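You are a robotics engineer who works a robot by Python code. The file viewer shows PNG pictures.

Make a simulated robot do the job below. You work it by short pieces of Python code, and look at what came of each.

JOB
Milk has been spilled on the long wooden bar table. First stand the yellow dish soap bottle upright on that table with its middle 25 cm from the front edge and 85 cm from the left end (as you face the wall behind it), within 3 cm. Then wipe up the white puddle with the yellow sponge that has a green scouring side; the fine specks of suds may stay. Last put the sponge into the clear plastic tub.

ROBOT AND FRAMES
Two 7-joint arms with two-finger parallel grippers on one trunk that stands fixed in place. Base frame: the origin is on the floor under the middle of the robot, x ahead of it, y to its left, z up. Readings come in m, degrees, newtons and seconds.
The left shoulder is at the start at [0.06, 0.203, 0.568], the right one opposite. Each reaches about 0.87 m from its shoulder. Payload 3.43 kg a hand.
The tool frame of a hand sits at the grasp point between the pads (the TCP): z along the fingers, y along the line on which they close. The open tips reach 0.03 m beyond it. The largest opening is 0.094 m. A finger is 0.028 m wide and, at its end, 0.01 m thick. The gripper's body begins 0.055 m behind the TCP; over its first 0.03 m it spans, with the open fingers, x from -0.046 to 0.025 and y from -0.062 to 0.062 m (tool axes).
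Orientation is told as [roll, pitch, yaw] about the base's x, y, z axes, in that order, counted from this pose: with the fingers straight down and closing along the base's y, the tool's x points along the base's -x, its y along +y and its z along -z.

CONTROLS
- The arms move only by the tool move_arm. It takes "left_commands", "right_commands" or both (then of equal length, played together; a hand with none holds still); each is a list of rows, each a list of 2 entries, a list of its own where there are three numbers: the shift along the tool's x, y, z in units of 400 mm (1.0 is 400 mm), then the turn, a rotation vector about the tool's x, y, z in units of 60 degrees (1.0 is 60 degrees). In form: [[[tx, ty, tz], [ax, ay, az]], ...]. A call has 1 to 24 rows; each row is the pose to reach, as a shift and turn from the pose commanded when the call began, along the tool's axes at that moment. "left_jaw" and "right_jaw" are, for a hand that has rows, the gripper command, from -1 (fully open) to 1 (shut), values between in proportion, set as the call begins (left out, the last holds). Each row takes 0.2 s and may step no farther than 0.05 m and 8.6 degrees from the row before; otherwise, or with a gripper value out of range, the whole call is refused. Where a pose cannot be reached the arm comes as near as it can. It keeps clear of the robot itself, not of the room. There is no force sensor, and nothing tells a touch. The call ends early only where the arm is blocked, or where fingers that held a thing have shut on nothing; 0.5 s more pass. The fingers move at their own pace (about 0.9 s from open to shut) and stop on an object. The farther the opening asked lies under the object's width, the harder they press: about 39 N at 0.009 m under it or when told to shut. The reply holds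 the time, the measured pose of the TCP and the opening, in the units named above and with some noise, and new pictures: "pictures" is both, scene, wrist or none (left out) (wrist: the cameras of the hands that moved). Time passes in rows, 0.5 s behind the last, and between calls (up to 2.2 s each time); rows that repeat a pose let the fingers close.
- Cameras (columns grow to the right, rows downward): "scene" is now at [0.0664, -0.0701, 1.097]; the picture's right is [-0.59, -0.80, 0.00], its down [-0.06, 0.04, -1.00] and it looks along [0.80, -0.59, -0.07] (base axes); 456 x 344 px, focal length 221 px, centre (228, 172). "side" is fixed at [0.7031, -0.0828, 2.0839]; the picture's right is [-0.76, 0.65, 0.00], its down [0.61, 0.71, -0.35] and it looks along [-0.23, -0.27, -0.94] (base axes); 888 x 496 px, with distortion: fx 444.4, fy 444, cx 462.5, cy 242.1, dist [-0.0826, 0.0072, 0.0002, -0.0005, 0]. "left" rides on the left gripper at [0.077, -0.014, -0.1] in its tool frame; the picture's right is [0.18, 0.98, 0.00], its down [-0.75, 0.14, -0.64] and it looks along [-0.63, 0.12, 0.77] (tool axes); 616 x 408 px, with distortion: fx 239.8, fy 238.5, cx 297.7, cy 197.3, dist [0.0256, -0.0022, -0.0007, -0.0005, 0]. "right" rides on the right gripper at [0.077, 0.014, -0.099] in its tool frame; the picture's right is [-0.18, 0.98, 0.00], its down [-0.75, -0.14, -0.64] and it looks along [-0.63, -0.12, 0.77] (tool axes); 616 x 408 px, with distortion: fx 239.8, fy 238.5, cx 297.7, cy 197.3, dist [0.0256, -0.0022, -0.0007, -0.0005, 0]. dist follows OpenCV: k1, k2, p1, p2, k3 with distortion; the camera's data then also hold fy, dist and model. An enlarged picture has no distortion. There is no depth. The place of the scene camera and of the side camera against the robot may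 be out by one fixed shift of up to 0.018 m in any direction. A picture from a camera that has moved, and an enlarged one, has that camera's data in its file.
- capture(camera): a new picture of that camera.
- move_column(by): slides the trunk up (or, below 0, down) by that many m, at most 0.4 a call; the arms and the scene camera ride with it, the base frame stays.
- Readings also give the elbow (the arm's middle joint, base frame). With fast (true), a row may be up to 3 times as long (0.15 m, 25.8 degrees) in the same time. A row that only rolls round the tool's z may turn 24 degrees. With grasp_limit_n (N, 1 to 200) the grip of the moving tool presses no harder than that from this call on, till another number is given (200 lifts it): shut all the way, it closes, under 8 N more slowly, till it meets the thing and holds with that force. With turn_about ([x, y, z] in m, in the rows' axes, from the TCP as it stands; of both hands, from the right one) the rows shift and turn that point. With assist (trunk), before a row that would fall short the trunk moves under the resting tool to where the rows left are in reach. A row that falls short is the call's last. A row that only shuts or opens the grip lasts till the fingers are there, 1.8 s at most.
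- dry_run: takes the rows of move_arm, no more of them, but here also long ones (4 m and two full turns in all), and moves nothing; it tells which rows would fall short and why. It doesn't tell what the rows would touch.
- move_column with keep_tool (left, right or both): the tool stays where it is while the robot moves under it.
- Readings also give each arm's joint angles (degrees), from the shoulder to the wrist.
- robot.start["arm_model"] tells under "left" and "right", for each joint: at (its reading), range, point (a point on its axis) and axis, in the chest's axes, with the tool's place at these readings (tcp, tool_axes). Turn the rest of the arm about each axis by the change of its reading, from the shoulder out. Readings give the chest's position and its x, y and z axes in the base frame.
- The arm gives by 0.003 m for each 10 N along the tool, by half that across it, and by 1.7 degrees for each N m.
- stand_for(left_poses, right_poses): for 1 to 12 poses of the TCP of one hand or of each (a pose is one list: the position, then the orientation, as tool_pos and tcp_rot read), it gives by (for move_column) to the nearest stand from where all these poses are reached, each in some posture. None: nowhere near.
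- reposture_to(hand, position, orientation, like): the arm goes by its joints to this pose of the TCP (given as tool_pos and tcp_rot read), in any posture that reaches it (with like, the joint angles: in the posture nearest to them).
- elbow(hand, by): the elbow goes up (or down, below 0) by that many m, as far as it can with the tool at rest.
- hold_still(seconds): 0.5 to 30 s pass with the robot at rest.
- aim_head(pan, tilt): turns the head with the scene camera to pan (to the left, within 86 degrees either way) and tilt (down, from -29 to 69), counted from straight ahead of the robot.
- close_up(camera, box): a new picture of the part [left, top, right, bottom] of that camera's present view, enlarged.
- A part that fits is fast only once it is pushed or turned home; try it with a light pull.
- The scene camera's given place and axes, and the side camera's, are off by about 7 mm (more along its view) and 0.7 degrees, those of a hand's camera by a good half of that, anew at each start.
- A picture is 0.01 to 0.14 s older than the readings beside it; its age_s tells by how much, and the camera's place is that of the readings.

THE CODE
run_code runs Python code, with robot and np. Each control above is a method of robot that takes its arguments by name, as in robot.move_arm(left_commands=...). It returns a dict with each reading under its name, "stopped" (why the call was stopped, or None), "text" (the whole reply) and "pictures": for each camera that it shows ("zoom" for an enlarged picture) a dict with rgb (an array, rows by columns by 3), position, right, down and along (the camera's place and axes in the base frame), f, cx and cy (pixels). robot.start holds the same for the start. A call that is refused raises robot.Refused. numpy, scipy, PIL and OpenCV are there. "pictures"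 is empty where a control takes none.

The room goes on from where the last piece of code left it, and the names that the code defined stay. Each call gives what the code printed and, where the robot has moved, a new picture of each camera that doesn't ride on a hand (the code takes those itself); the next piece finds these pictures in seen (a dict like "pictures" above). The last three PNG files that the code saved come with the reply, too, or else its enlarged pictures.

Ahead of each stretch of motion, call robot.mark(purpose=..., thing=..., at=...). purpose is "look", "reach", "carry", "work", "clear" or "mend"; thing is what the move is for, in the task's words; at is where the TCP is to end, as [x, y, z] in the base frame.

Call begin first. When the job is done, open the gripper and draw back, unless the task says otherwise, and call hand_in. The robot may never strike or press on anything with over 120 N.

Request:
begin()

```text
The code runs in /workdir/runs/start0.
time: 0.0
left_tool_pos: [0.4246, 0.2036, 0.8504]
left_tcp_rot: [0.0, 0.0, 0.0]
left_opening: 0.094
left_joint angles: [-25.2, 12.5, -0.5, 59.5, -20.0, 115.2, 17.2]
left_elbow: [0.1629, 0.2704, 0.8947]
right_tool_pos: [0.3197, -0.2027, 0.8568]
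right_tcp_rot: [0.0, 0.1, 0.0]
right_opening: 0.094
right_joint angles: [10.2, -4.9, 38.9, 78.1, -16.0, 114.6, 22.8]
right_elbow: [0.062, -0.3003, 0.9]
trunk travel left (down, up): [-0.123, 0.127]
chest position: [0.0011, 0.001, 0.5673]
chest axes: [[1.0, 0.0, -0.0016], [0.0, 1.0, 0.0001], [0.0016, -0.0001, 1.0]]
head pan, tilt: [-36.5, 4.0]
at 0 s; pictures: scene, side
```

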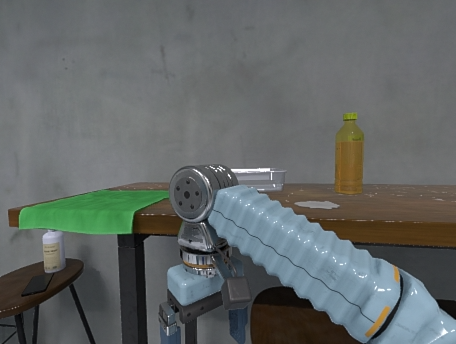

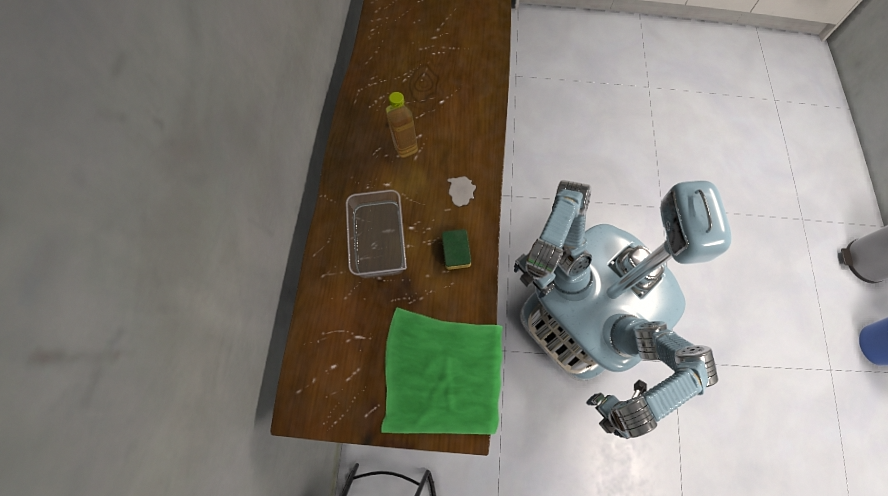

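```python
import numpy as np, cv2, json
from PIL import Image
s=robot.start
print(s.keys())
print(json.dumps(s['arm_model'],default=str))
for k,p in s['pictures'].items():
    print(k,{a:(b if a!='rgb' else b.shape) for a,b in p.items()})
side=robot.capture(camera='side')['pictures']['side']
scene=robot.capture(camera='scene')['pictures']['scene']
Image.fromarray(side['rgb']).resize((1776,992),Image.LANCZOS).save('side.png')
Image.fromarray(scene['rgb']).resize((1368,1032),Image.LANCZOS).save('scene.png')
```

```text
dict_keys(['stopped', 'text', 'time', 'left_tool_pos', 'left_tcp_rot', 'left_opening', 'left_joint angles', 'left_elbow', 'right_tool_pos', 'right_tcp_rot', 'right_opening', 'right_joint angles', 'right_elbow', 'trunk travel left (down, up)', 'chest position', 'chest axes', 'head pan, tilt', 'pictures', 'arm_model'])
{"left": {"at": [-25.18, 12.49, -0.51, 59.55, -20.04, 115.18, 17.21], "range": [[-129.0, 129.0], [-84.0, 118.0], [-147.0, 147.0], [2.0, 147.0], [-164.0, 164.0], [-115.0, 115.0], [-172.0, 172.0]], "point": [[0.0593, 0.1473, -0.1509], [0.0591, 0.2029, 0.0011], [0.0791, 0.2284, 0.0989], [0.1581, 0.2715, 0.3246], [0.2353, 0.2606, 0.3989], [0.4213, 0.2029, 0.491], [0.4215, 0.2029, 0.421]], "axis": [[-0.0015, 0.343, 0.9394], [0.4259, 0.8501, -0.3097], [-0.1942, -0.2485, -0.949], [0.418, 0.8542, -0.3092], [-0.8634, 0.2678, -0.4276], [0.2959, 0.9552, 0.0006], [-0.0025, 0.0001, 1.0]], "slides": [false, false, false, false, false, false, false], "tcp": [0.4218, 0.2029, 0.286], "tool_axes": [[-1.0, 0.0, -0.0025], [0.0, 1.0, -0.0001], [0.0025, -0.0001, -1.0]]}, "right": {"at": [10.23, -4.9, 38.95, 78.05, -15.97, 114.62, 22.79], "range": [[-129.0, 129.0], [-84.0, 118.0], [-147.0, 147.0], [2.0, 147.0], [-164.0, 164.0], [-115.0, 115.0], [-172.0, 172.0]], "point":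 [[0.0593, -0.1473, -0.1509], [0.0591, -0.2028, 0.0012], [0.0503, -0.2365, 0.0981], [0.0616, -0.2994, 0.3325], [0.1368, -0.2787, 0.4068], [0.3172, -0.2029, 0.497], [0.3173, -0.2028, 0.427]], "axis": [[0.0015, 0.3428, -0.9394], [0.1771, 0.9245, 0.3377], [-0.0856, -0.3273, 0.941], [-0.4786, 0.8419, 0.2493], [0.8372, 0.352, 0.4185], [-0.3873, 0.922, -0.0006], [0.0022, 0.0003, -1.0]], "slides": [false, false, false, false, false, false, false], "tcp": [0.3176, -0.2028, 0.292], "tool_axes": [[-1.0, 0.0, -0.0022], [0.0, 1.0, 0.0003], [0.0022, 0.0003, -1.0]]}}
scene {'position': array([ 0.0664, -0.0701,  1.097 ]), 'right': array([-0.5944, -0.8042,  0.0009]), 'down': array([-0.0581,  0.0418, -0.9974]), 'along': array([ 0.8021, -0.5929, -0.0715]), 'f': 221.0, 'cx': 228.0, 'cy': 172.0, 'age_s': 0.013, 'rgb': (344, 456, 3)}
right {'position': array([ 0.2423, -0.1892,  0.9568]), 'right': array([1.844e-01, 9.829e-01, 4.000e-04]), 'down': array([ 0.7544, -0.1418,  0.641 ]), 'along': array([ 0.63  , -0.1179, -0.7676]), 'f': 239.8, 'cx': 297.7, 'cy': 197.3, 'fy': 238.5, 'dist': array([ 0.0256, -0.0022, -0.0007, -0.0005,  0.    ]), 'model': 'radial', 'age_s': 0.025, 'rgb': (408, 616, 3)}
left {'position': array([0.3475, 0.1885, 0.9506]), 'right': array([-0.1829,  0.9831,  0.0012]), 'down': array([0.7538, 0.1394, 0.6421]), 'along': array([ 0.6311,  0.1183, -0.7666]), 'f': 239.8, 'cx': 297.7, 'cy': 197.3, 'fy': 238.5, 'dist': array([ 0.0256, -0.0022, -0.0007, -0.0005,  0.    ]), 'model': 'radial', 'age_s': 0.046, 'rgb': (408, 616, 3)}
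side {'position': array([ 0.7031, -0.0828,  2.0839]), 'right': array([-0.7584,  0.6518,  0.    ]), 'down': array([ 0.6097,  0.7094, -0.3537]), 'along': array([-0.2305, -0.2682, -0.9354]), 'f': 444.4, 'cx': 462.5, 'cy': 242.1, 'fy': 444.0, 'dist': array([-0.0826,  0.0072,  0.0002, -0.0005,  0.    ]), 'model': 'radial', 'age_s': 0.028, 'rgb': (496, 888, 3)}
at 0 s; pictures: side.png, scene.png
```

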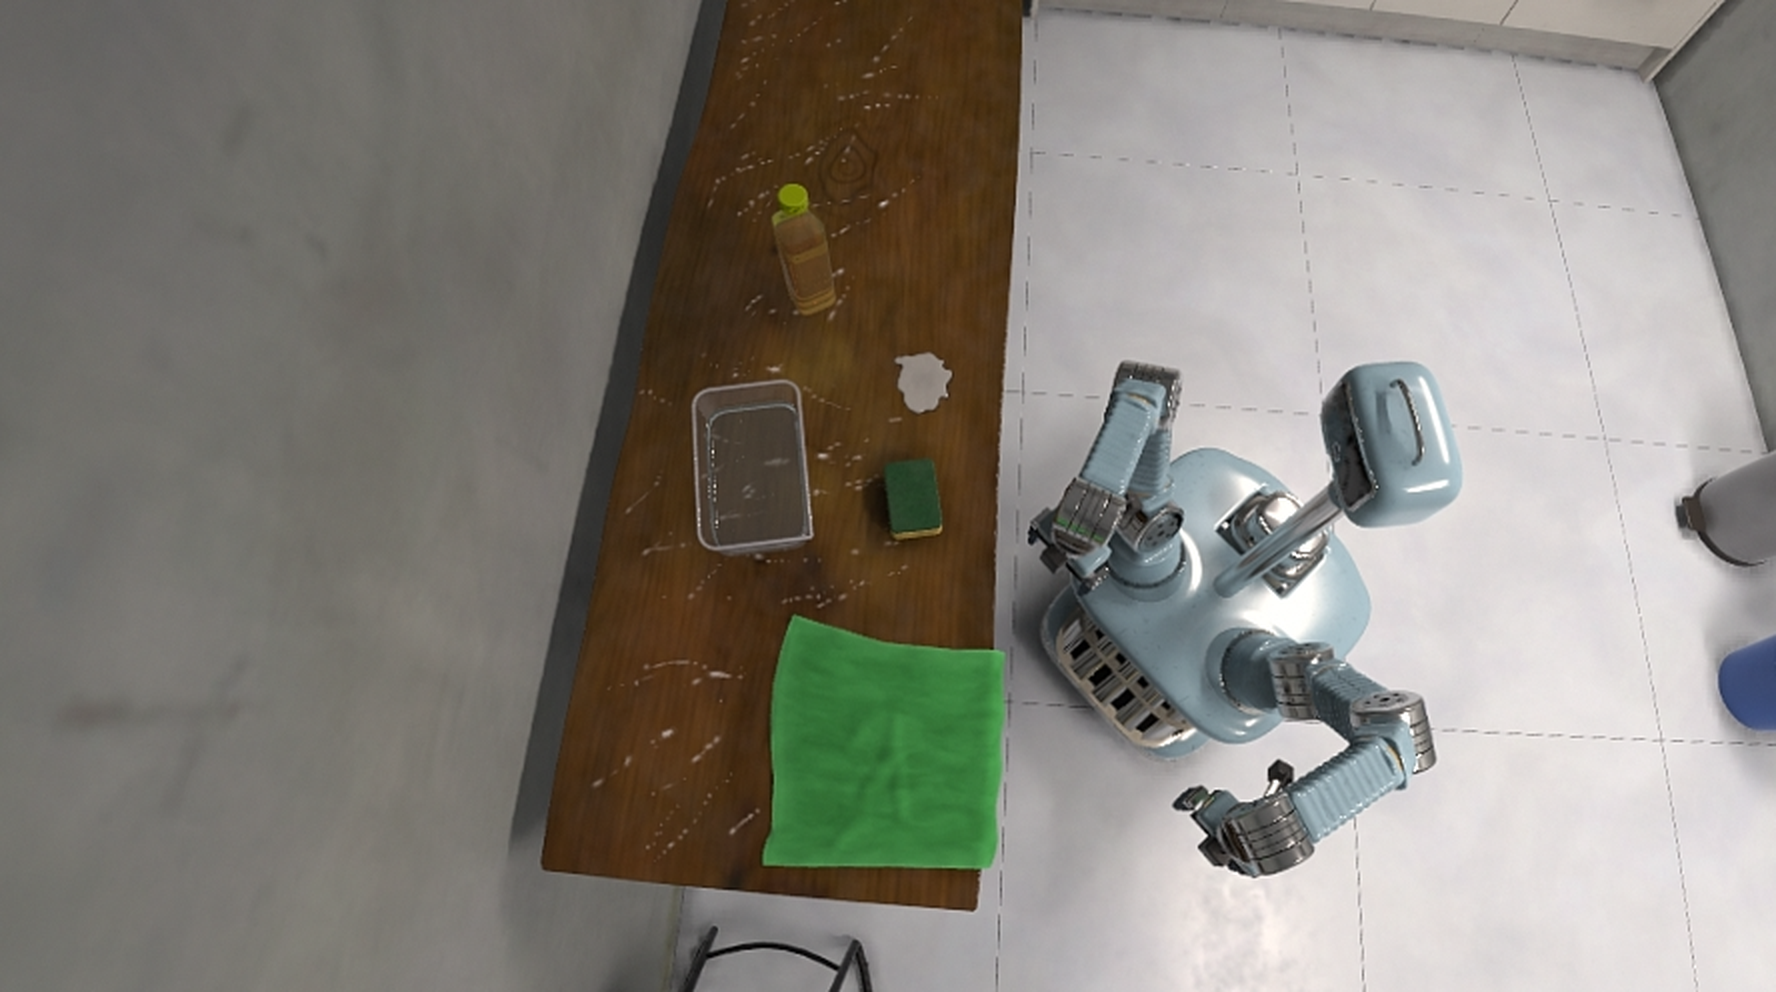

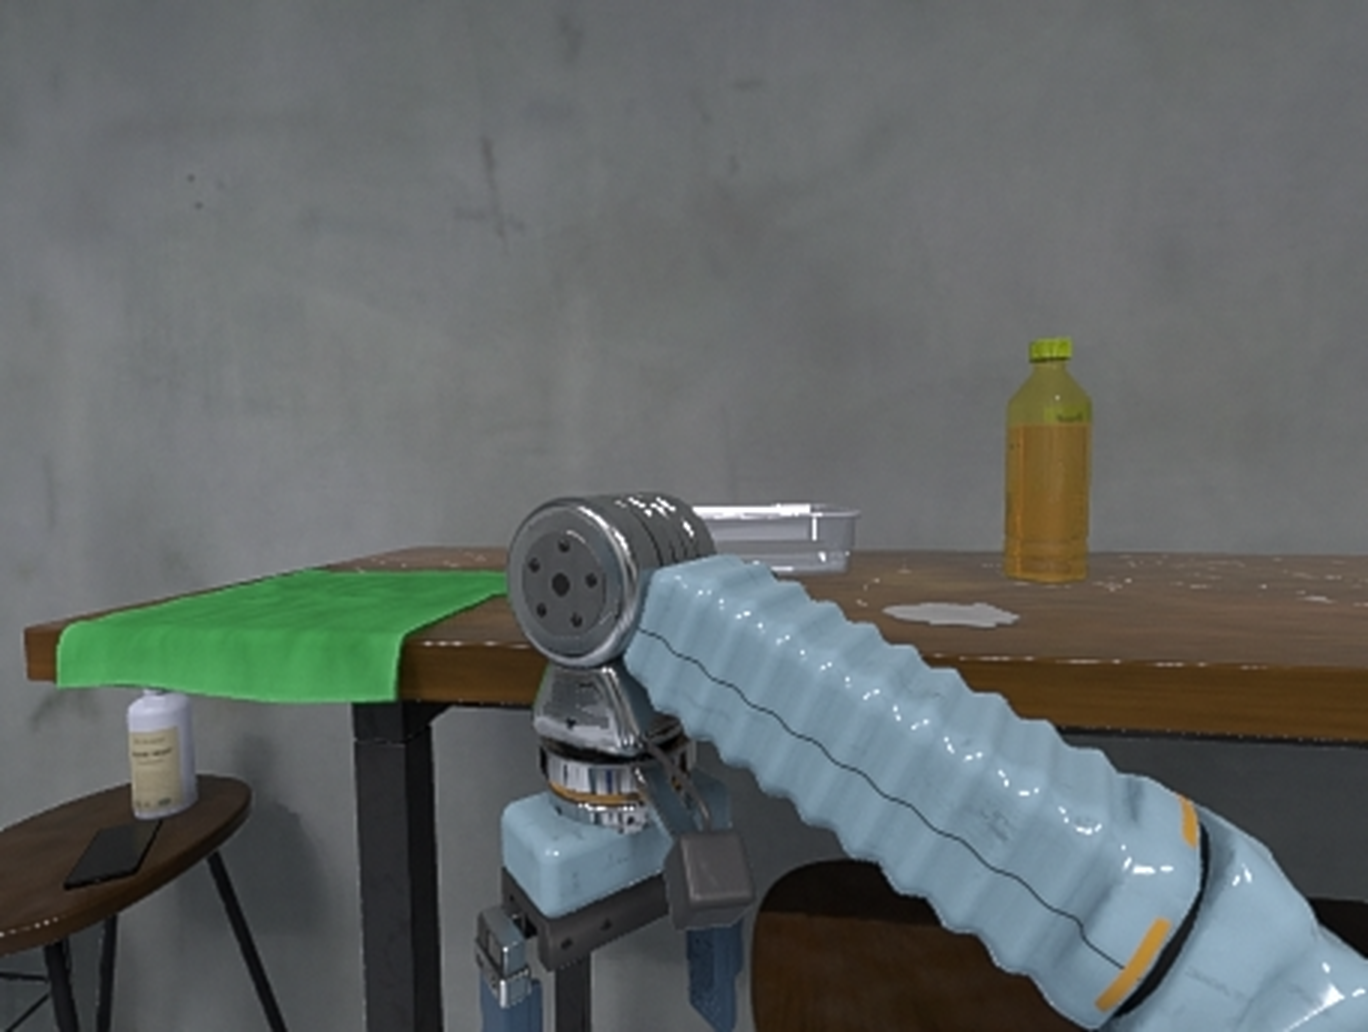

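```python
def ray(p,u,v):
    fx=p['f']; fy=p.get('fy',fx)
    if p.get('dist') is not None:
        K=np.array([[fx,0,p['cx']],[0,fy,p['cy']],[0,0,1.]])
        x,y=cv2.undistortPointsIter(np.array([[[u,v]]],float),K,np.array(p['dist'],float),None,None,(3,100,1e-9))[0,0]
    else:
        x=(u-p['cx'])/fx; y=(v-p['cy'])/fy
    d=np.array(p['along'])+x*np.array(p['right'])+y*np.array(p['down'])
    return np.array(p['position'],float),d/np.linalg.norm(d)
def onz(p,u,v,z):
    o,d=ray(p,u,v); return o+d*(z-o[2])/d[2]
def proj(p,P):
    P=np.atleast_2d(np.array(P,float))-p['position']
    c=np.stack([P@p['right'],P@p['down'],P@p['along']],1)
    fx=p['f']; fy=p.get('fy',fx)
    K=np.array([[fx,0,p['cx']],[0,fy,p['cy']],[0,0,1.]])
    dist=np.array(p['dist'],float) if p.get('dist') is not None else np.zeros(5)
    return cv2.projectPoints(c,np.zeros(3),np.zeros(3),K,dist)[0][:,0]
def tri(*rs):
    A=np.zeros((3,3));b=np.zeros(3)
    for o,d in rs:
        M=np.eye(3)-np.outer(d,d);A+=M;b+=M@o
    P=np.linalg.solve(A,b)
    return P,[round(float(np.linalg.norm(np.cross(P-o,d))),4) for o,d in rs]
def zoom(cam,box,name=None):
    r=robot.close_up(camera=cam,box=box); p=r['pictures']['zoom']
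    if name: Image.fromarray(p['rgb']).save(name)
    return p
np.set_printoptions(precision=4,suppress=True)
z1=zoom('side',[360,80,460,180],'z1.png')
z2=zoom('scene',[300,100,400,200],'z2.png')
z3=zoom('side',[400,160,520,280],'z3.png')
for z in (z1,z2,z3): print({a:(b if a!='rgb' else b.shape) for a,b in z.items()})
```

```text
{'position': array([ 0.7031, -0.0828,  2.0839]), 'right': array([-0.7584,  0.6518,  0.    ]), 'down': array([ 0.6097,  0.7094, -0.3537]), 'along': array([-0.2305, -0.2682, -0.9354]), 'f': 2159.1, 'cx': 702.8, 'cy': 800.8, 'age_s': 0.028, 'rgb': (498, 888, 3)}
{'position': array([ 0.0664, -0.0701,  1.097 ]), 'right': array([-0.5944, -0.8042,  0.0009]), 'down': array([-0.0581,  0.0418, -0.9974]), 'along': array([ 0.8021, -0.5929, -0.0715]), 'f': 760.3, 'cx': -191.7, 'cy': 247.7, 'age_s': 0.013, 'rgb': (344, 456, 3)}
{'position': array([ 0.7031, -0.0828,  2.0839]), 'right': array([-0.7584,  0.6518,  0.    ]), 'down': array([ 0.6097,  0.7094, -0.3537]), 'along': array([-0.2305, -0.2682, -0.9354]), 'f': 1837.0, 'cx': 454.2, 'cy': 341.2, 'age_s': 0.028, 'rgb': (498, 888, 3)}
at 0 s; pictures: z1.png, z2.png, z3.png
```

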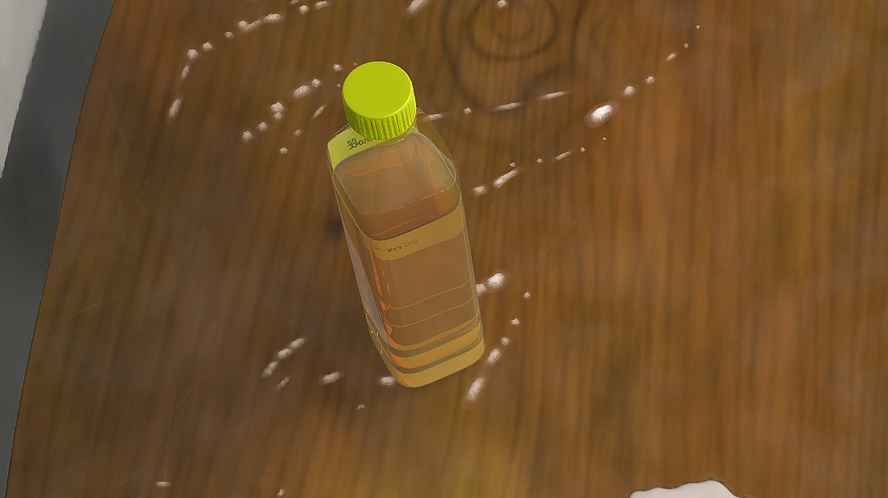

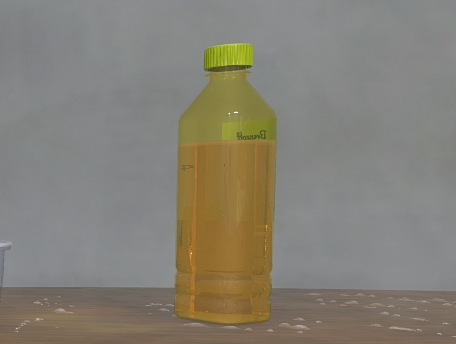

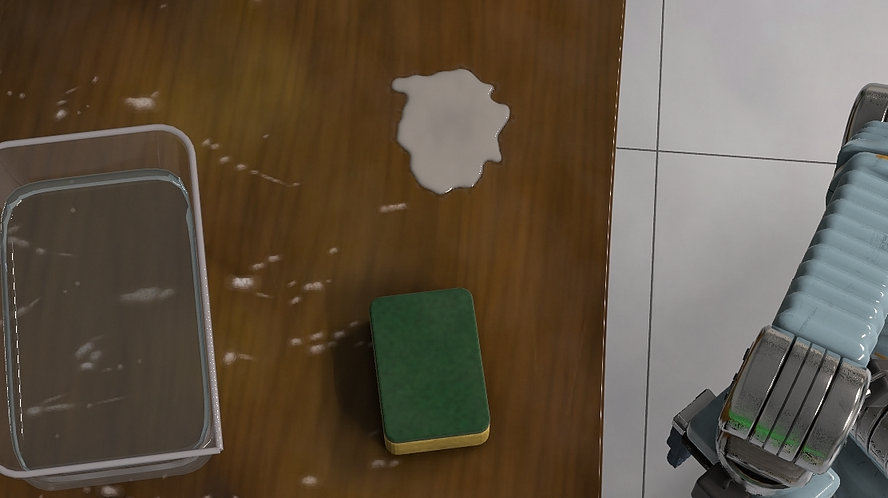

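```python
z4=zoom('side',[440,410,540,470],'z4.png')
z5=zoom('scene',[0,180,76,240],'z5.png')
z6=zoom('scene',[280,175,356,232],'z6.png')
print('cap top',tri(ray(z1,378,89),ray(z2,229,45)))
```

```text
cap top (array([ 0.3676, -0.7176,  1.2175]), [0.0004, 0.0004])
at 0 s; pictures: z4.png, z5.png, z6.png
```

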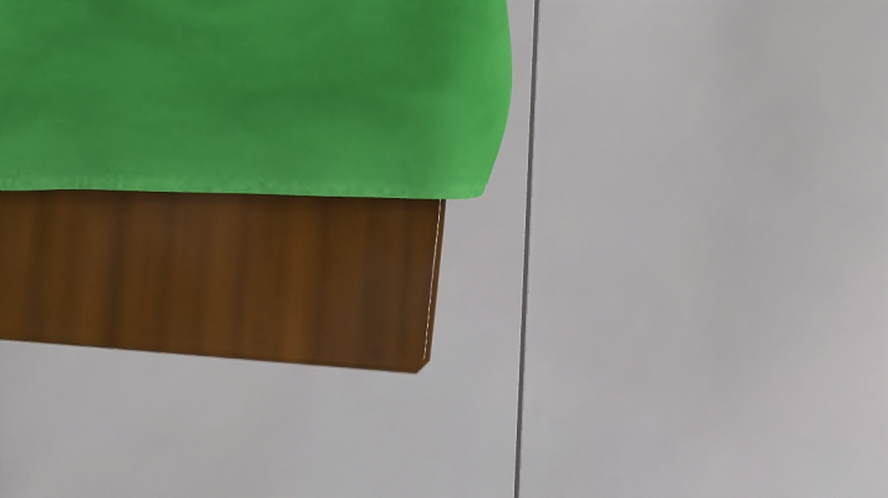

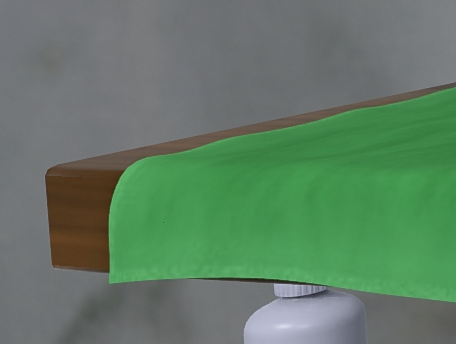

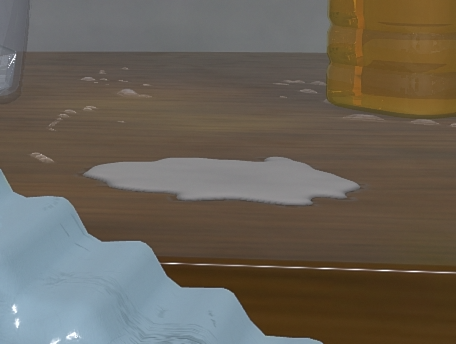

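```python
print('corner',tri(ray(z4,421,373),ray(z5,46,170)))
print('corner low',tri(ray(z4,430,361),ray(z5,52,267)))
print('pud L',tri(ray(z3,441,195),ray(z6,83,175)))
print('pud R',tri(ray(z3,465,69),ray(z6,360,187)))
print('pud far',tri(ray(z3,392,84),ray(z6,277,157)))
print('speck',tri(ray(z3,393,208),ray(z6,41,157)))
print('speck2',tri(ray(z3,141,102),ray(z6,128,92)))
z7=zoom('side',[250,390,350,450],'z7.png')
z8=zoom('scene',[110,160,186,217],'z8.png')
z9=zoom('side',[440,0,560,200],'z9.png')
```

```text
corner (array([0.7282, 0.0329, 0.9811]), [0.0004, 0.0004])
corner low (array([0.7251, 0.0344, 0.9447]), [0.0021, 0.0021])
pud L (array([ 0.3729, -0.4803,  0.9898]), [0.0004, 0.0004])
pud R (array([ 0.2998, -0.5407,  0.9904]), [0.0005, 0.0005])
pud far (array([ 0.3445, -0.5639,  0.991 ]), [0.0007, 0.0007])
speck (array([ 0.4029, -0.4935,  0.99  ]), [0.0003, 0.0003])
speck2 (array([ 0.4813, -0.6623,  0.9911]), [0.0001, 0.0001])
at 0 s; pictures: z7.png, z8.png, z9.png
```

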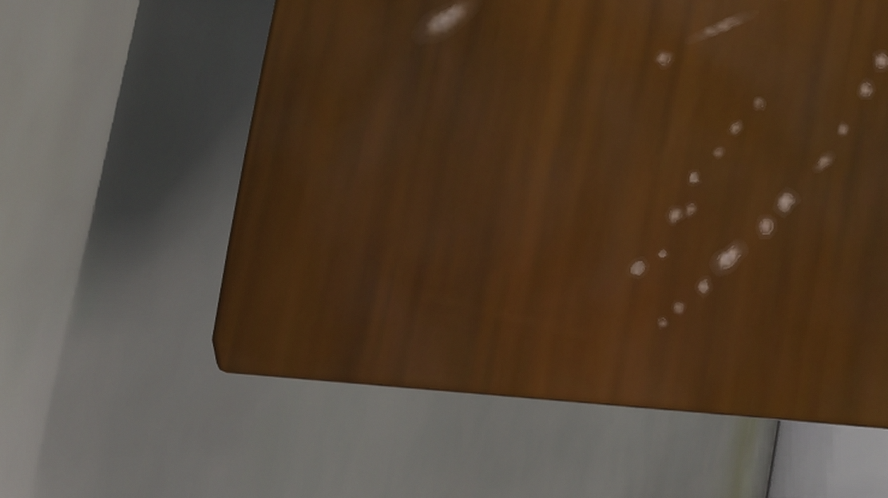

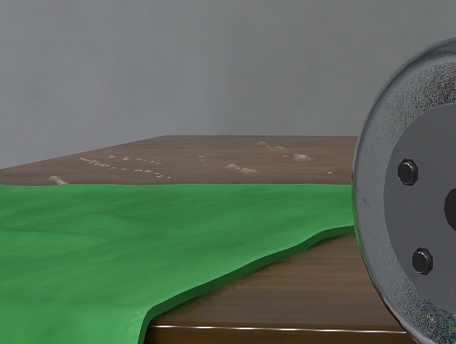

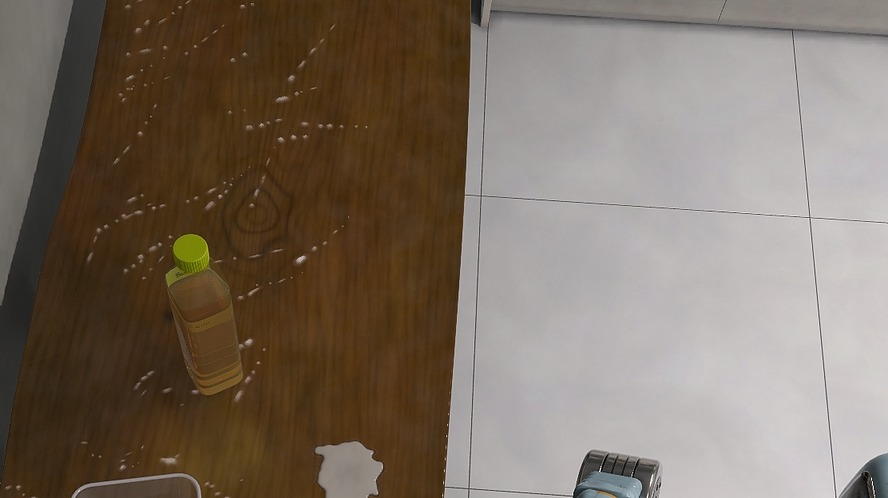

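```python
print('back corner',tri(ray(z7,220,372),ray(z8,163,136)))
H=0.988
C=onz(z4,421,373,H); B=onz(z7,220,372,H)
F=[onz(z4,440,200,H),onz(z3,599,490,H),onz(z3,611,200,H),onz(z3,622,20,H),onz(z9,466,160,H),onz(z9,470,30,H)]
print(C,B,np.linalg.norm(B-C),np.degrees(np.arctan2(*(B-C)[1::-1])))
for f in F: print(f,np.linalg.norm(f-C),np.degrees(np.arctan2(*(f-C)[1::-1])))
eu=(F[3]-C);eu/=np.linalg.norm(eu); ev=np.array([-eu[1],eu[0],0])
print(eu,ev)
def T(P): P=np.array(P)-C; return np.array([P@eu,P@ev,P[2]])
def W(u,v,h=0): return C+u*eu+v*ev+np.array([0,0,h])
for f in F: print(T(f))
print('back',T(B))
print('bottle',T([0.3676,-0.7176,1.2175]))
print('target',W(.85,.25))
def ortho(p,u0,u1,v0,v1,h=0,res=0.001):
    us=np.arange(u0,u1,res);vs=np.arange(v1,v0,-res)
    U,V=np.meshgrid(us,vs)
    P=C+U[...,None]*eu+V[...,None]*ev+np.array([0,0,h])
    q=proj(p,P.reshape(-1,3)).reshape(*U.shape,2).astype(np.float32)
    return cv2.remap(p['rgb'],q[...,0],q[...,1],cv2.INTER_CUBIC)
def grid(im,u0,u1,v0,v1,res=0.001,st=0.1):
    im=im.copy()
    for u in np.arange(np.ceil(u0/st)*st,u1,st):
        x=int(round((u-u0)/res)); cv2.line(im,(x,0),(x,im.shape[0]),(0,255,255),1); cv2.putText(im,'%.2f'%u,(x+2,12),0,0.4,(255,255,255))
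    for v in np.arange(np.ceil(v0/st)*st,v1,st):
        y=int(round((v1-v)/res)); cv2.line(im,(0,y),(im.shape[1],y),(0,255,255),1); cv2.putText(im,'%.2f'%v,(2,y-2),0,0.4,(255,255,255))
    return im
Image.fromarray(grid(ortho(side,-.1,1.3,-.5,.6),-.1,1.3,-.5,.6)).save('o.png')
```

```text
back corner (array([ 1.0856, -0.3241,  0.9805]), [0.0004, 0.0004])
[0.728  0.0326 0.988 ] [ 1.0831 -0.3221  0.988 ] 0.5018766019254377 -44.96924929074718
[0.6937 0.0025 0.988 ] 0.04561037874311992 -138.7556509922342
[ 0.4293 -0.264   0.988 ] 0.42094691371345255 -135.21064865038562
[ 0.2903 -0.4051  0.988 ] 0.6189967232352009 -135.00070546685583
[ 0.1933 -0.5002  0.988 ] 0.7548447273539038 -135.10409578201842
[-0.079  -0.7631  0.988 ] 1.1333248912738205 -135.40629819706734
[-0.2375 -0.9257  0.988 ] 1.3603204289446515 -135.21362638682174
[-0.7084 -0.7058  0.    ] [ 0.7058 -0.7084  0.    ]
[ 0.0455 -0.0029  0.    ]
[ 0.4209 -0.0008  0.    ]
[0.619  0.0011 0.    ]
[ 0.7548 -0.      0.    ]
[ 1.1333 -0.006   0.    ]
[ 1.3603 -0.0026  0.    ]
back [-0.0012  0.5019  0.    ]
bottle [0.7848 0.2771 0.2295]
target [ 0.3023 -0.7444  0.988 ]
at 0 s; pictures: o.png
```

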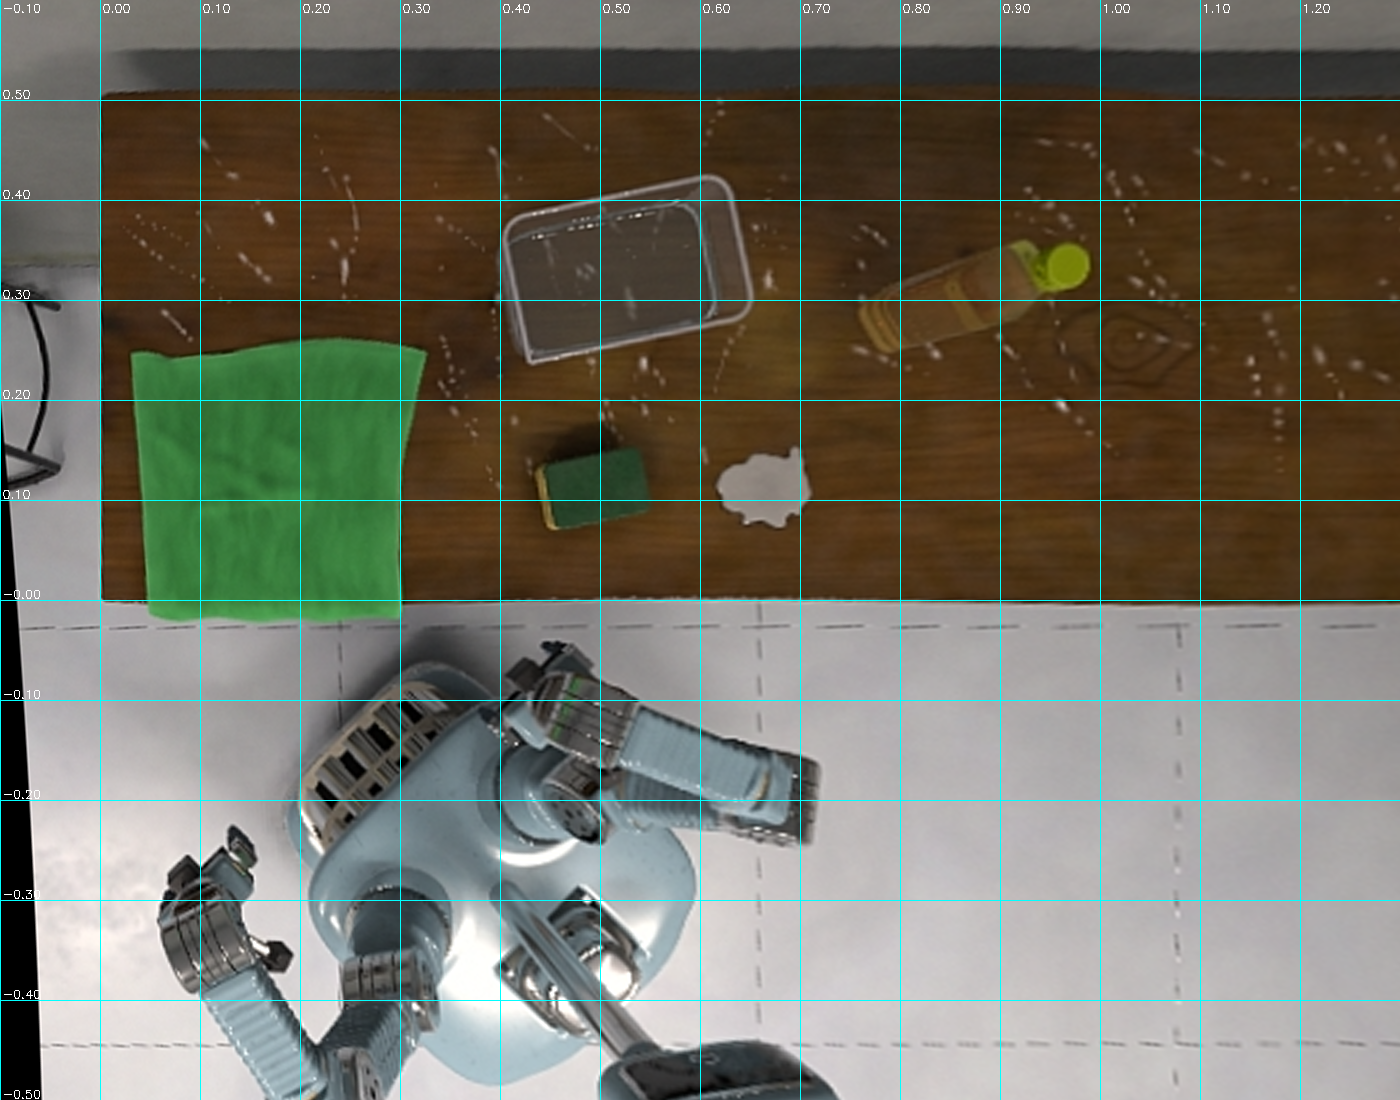

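```python
a=zoom('scene',[315,125,385,178]); b=zoom('scene',[15,222,91,279]); 
Image.fromarray(np.hstack([a['rgb'],b['rgb']])).resize((1824,688),Image.LANCZOS).save('a.png')
zb=zoom('side',[360,85,445,165]); Image.fromarray(zb['rgb']).resize((1776,996),Image.LANCZOS).save('b.png')
Image.fromarray(np.hstack([s['pictures']['left']['rgb'],s['pictures']['right']['rgb']])).save('c.png')
r=robot.dry_run(right_commands=[[[0,0,-0.1],[0,-0.3,0]]]); print(r)
```

```text
{'stopped': None, 'text': 'every row is in reach', 'every row is in reach': '', 'pictures': {}}
at 0 s; pictures: scene, side, a.png, b.png, c.png
```

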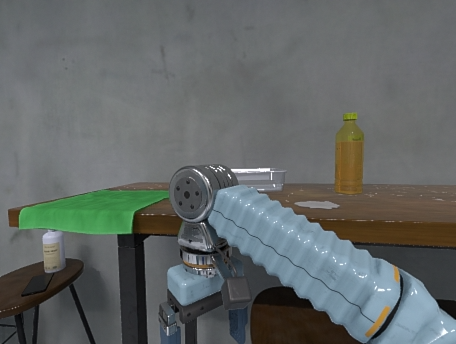

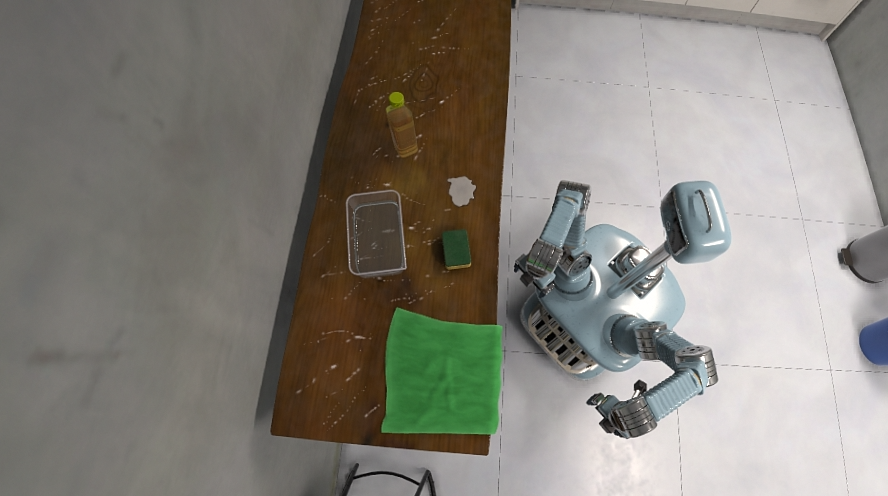

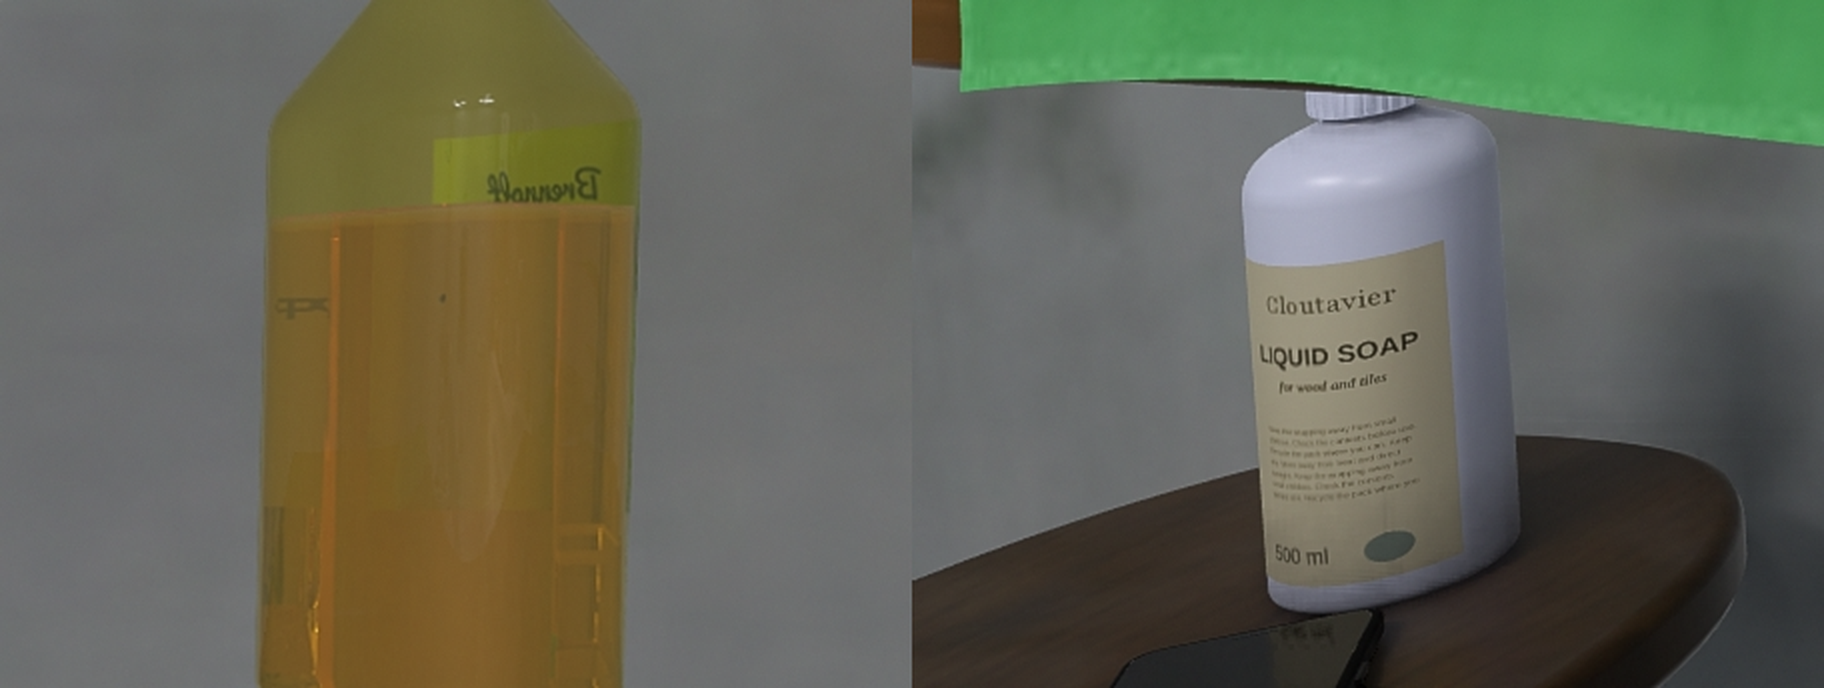

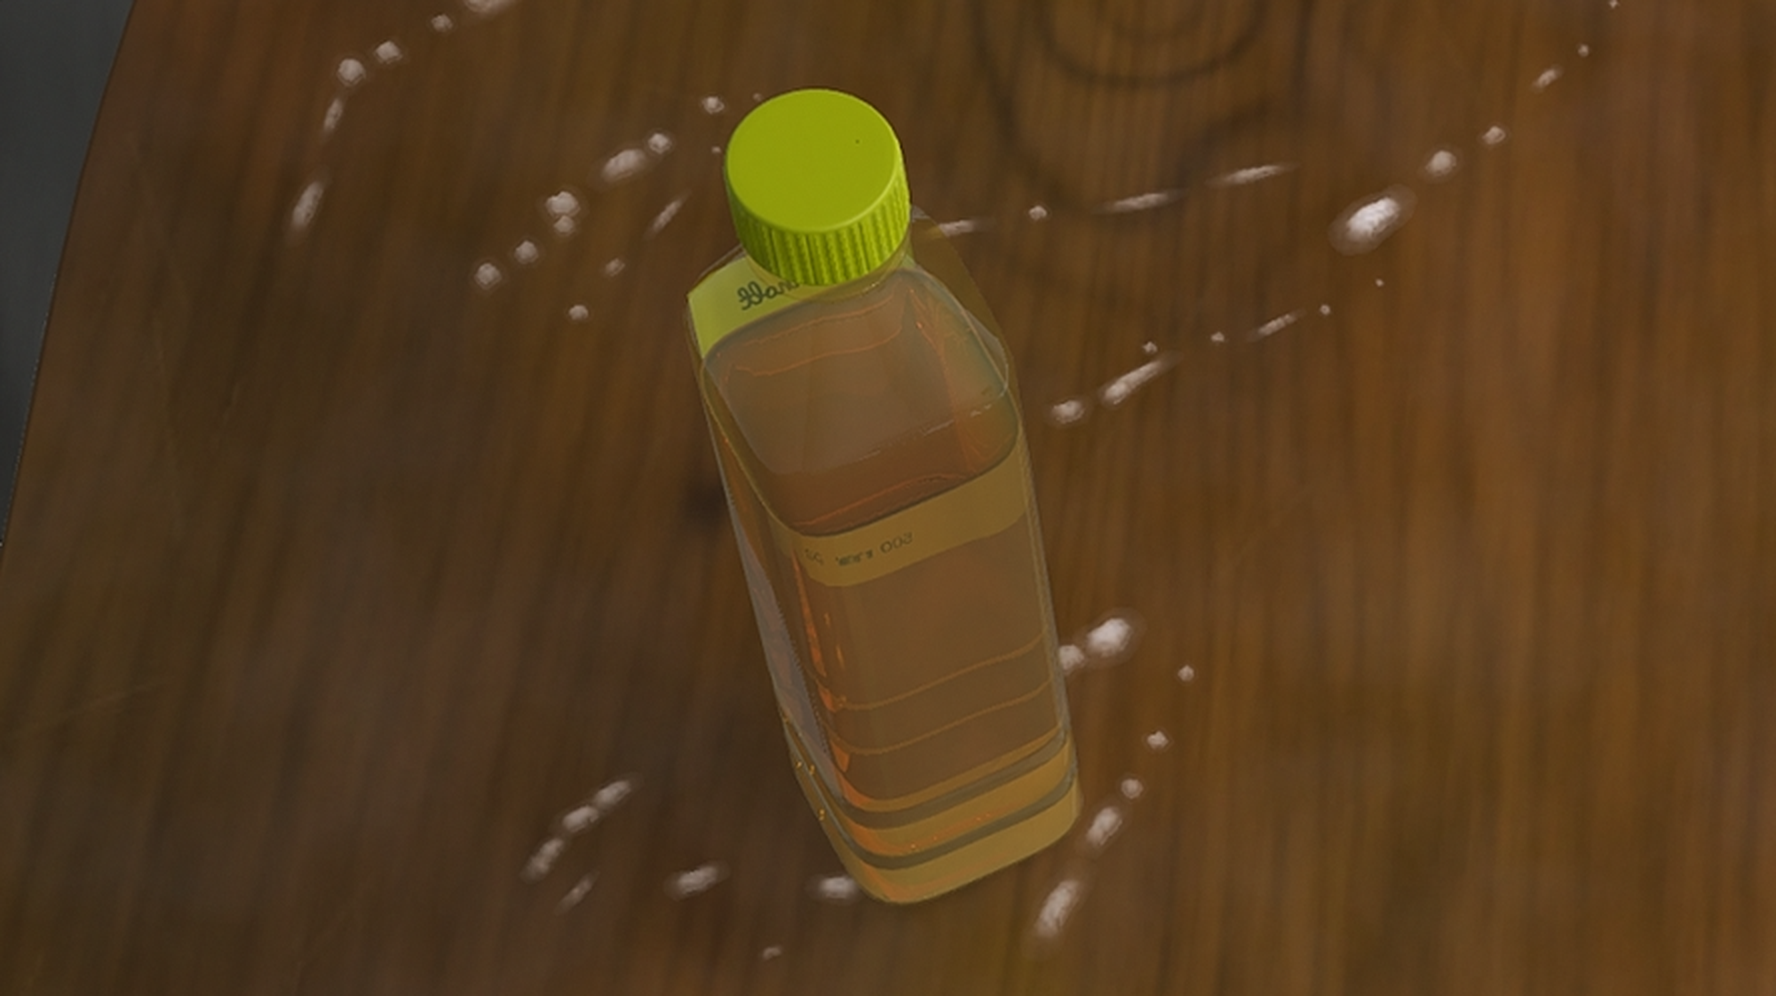

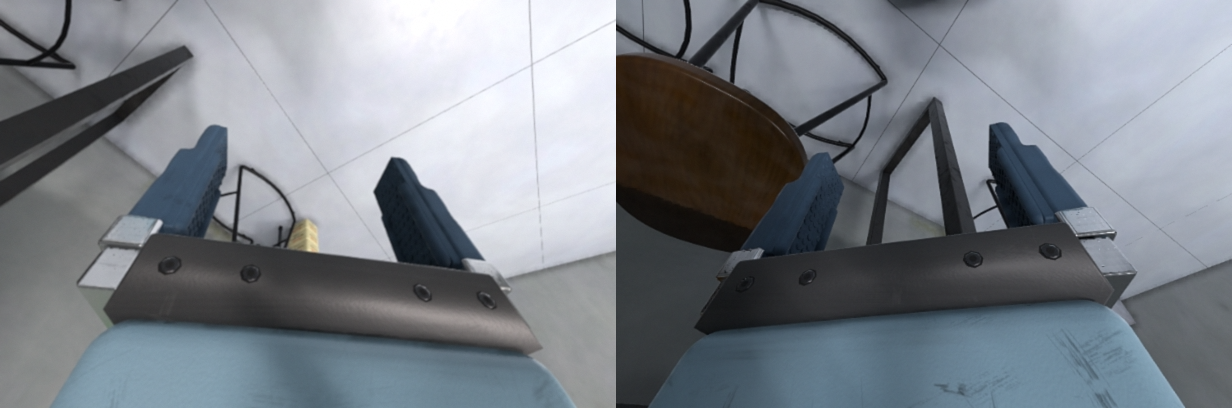

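```python
from scipy.spatial.transform import Rotation as Rot, Slerp
from scipy.optimize import least_squares
AM=s['arm_model']['right']
q0=np.array(AM['at']); PT=np.array(AM['point']); AX=np.array(AM['axis']); AX/=np.linalg.norm(AX,axis=1)[:,None]
RNG=np.array(AM['range']); TCP0=np.array(AM['tcp']); TA0=np.array(AM['tool_axes']).T
R0=np.diag([-1.,1,-1])
def rpy2R(r): return Rot.from_euler('xyz',r,degrees=True).as_matrix()@R0
def R2rpy(R): return Rot.from_matrix(R@R0.T).as_euler('xyz',degrees=True)
def rotm(a,t):
    K=np.array([[0,-a[2],a[1]],[a[2],0,-a[0]],[-a[1],a[0],0]]);return np.eye(3)+np.sin(t)*K+(1-np.cos(t))*K@K
CH=np.array([0.0011,0.001,0.5673+0.127]); CR=np.array(s['chest axes']).T
def fk(q,ch=None):
    ch=CH if ch is None else ch
    R=CR.copy();t=np.array(ch,float);pts=[];axs=[];fr=[]
    for i in range(7):
        pts.append(R@PT[i]+t);axs.append(R@AX[i])
        Ri=rotm(AX[i],np.radians(q[i]-q0[i]))
        t=t+R@(PT[i]-Ri@PT[i]);R=R@Ri;fr.append((R,t))
    return R@TCP0+t,R@TA0,np.array(pts),np.array(axs)
p,R,pts,axs=fk(q0,s['chest position']);print(p,R2rpy(R));print(pts)
# overlay skeleton
for nm,pic,k in (('side',side,2),('scene',scene,3)):
    im=cv2.resize(pic['rgb'],None,fx=k,fy=k,interpolation=cv2.INTER_CUBIC)
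    P=np.vstack([pts,p,pts[5]-axs[4]*0.3])
    for i,x in enumerate(proj(pic,P)):
        if np.all(np.abs(x)<3000):
            c=tuple(int(v) for v in (x+0.5)*k); cv2.circle(im,c,4,(255,0,0),-1); cv2.putText(im,str(i),c,0,0.6,(255,255,0),2)
    Image.fromarray(im).save(nm+'.png')
print(np.linalg.norm(pts[3]-pts[1]),np.linalg.norm(pts[5]-pts[3]))
d=pts[3]-pts[5];print('forearm len/off',d@axs[4],np.linalg.norm(d-(d@axs[4])*axs[4]))
d=pts[3]-pts[1];print('upper len/off',d@axs[2],np.linalg.norm(d-(d@axs[2])*axs[2]))
```

```text
[ 0.3192 -0.2018  0.8588] [ 0.0229 -0.0344 -0.    ]
[[ 0.0602 -0.1463  0.4163]
 [ 0.0602 -0.2018  0.5684]
 [ 0.0516 -0.2355  0.6653]
 [ 0.0632 -0.2984  0.8997]
 [ 0.1386 -0.2777  0.9739]
 [ 0.3191 -0.2019  1.0638]
 [ 0.3191 -0.2018  0.9938]]
0.34510546542904663 0.31891078531984224
forearm len/off -0.3168081738017977 0.03656345092497686
upper len/off 0.3431686645914957 0.03651464369690876
at 0 s; pictures: side.png, scene.png
```

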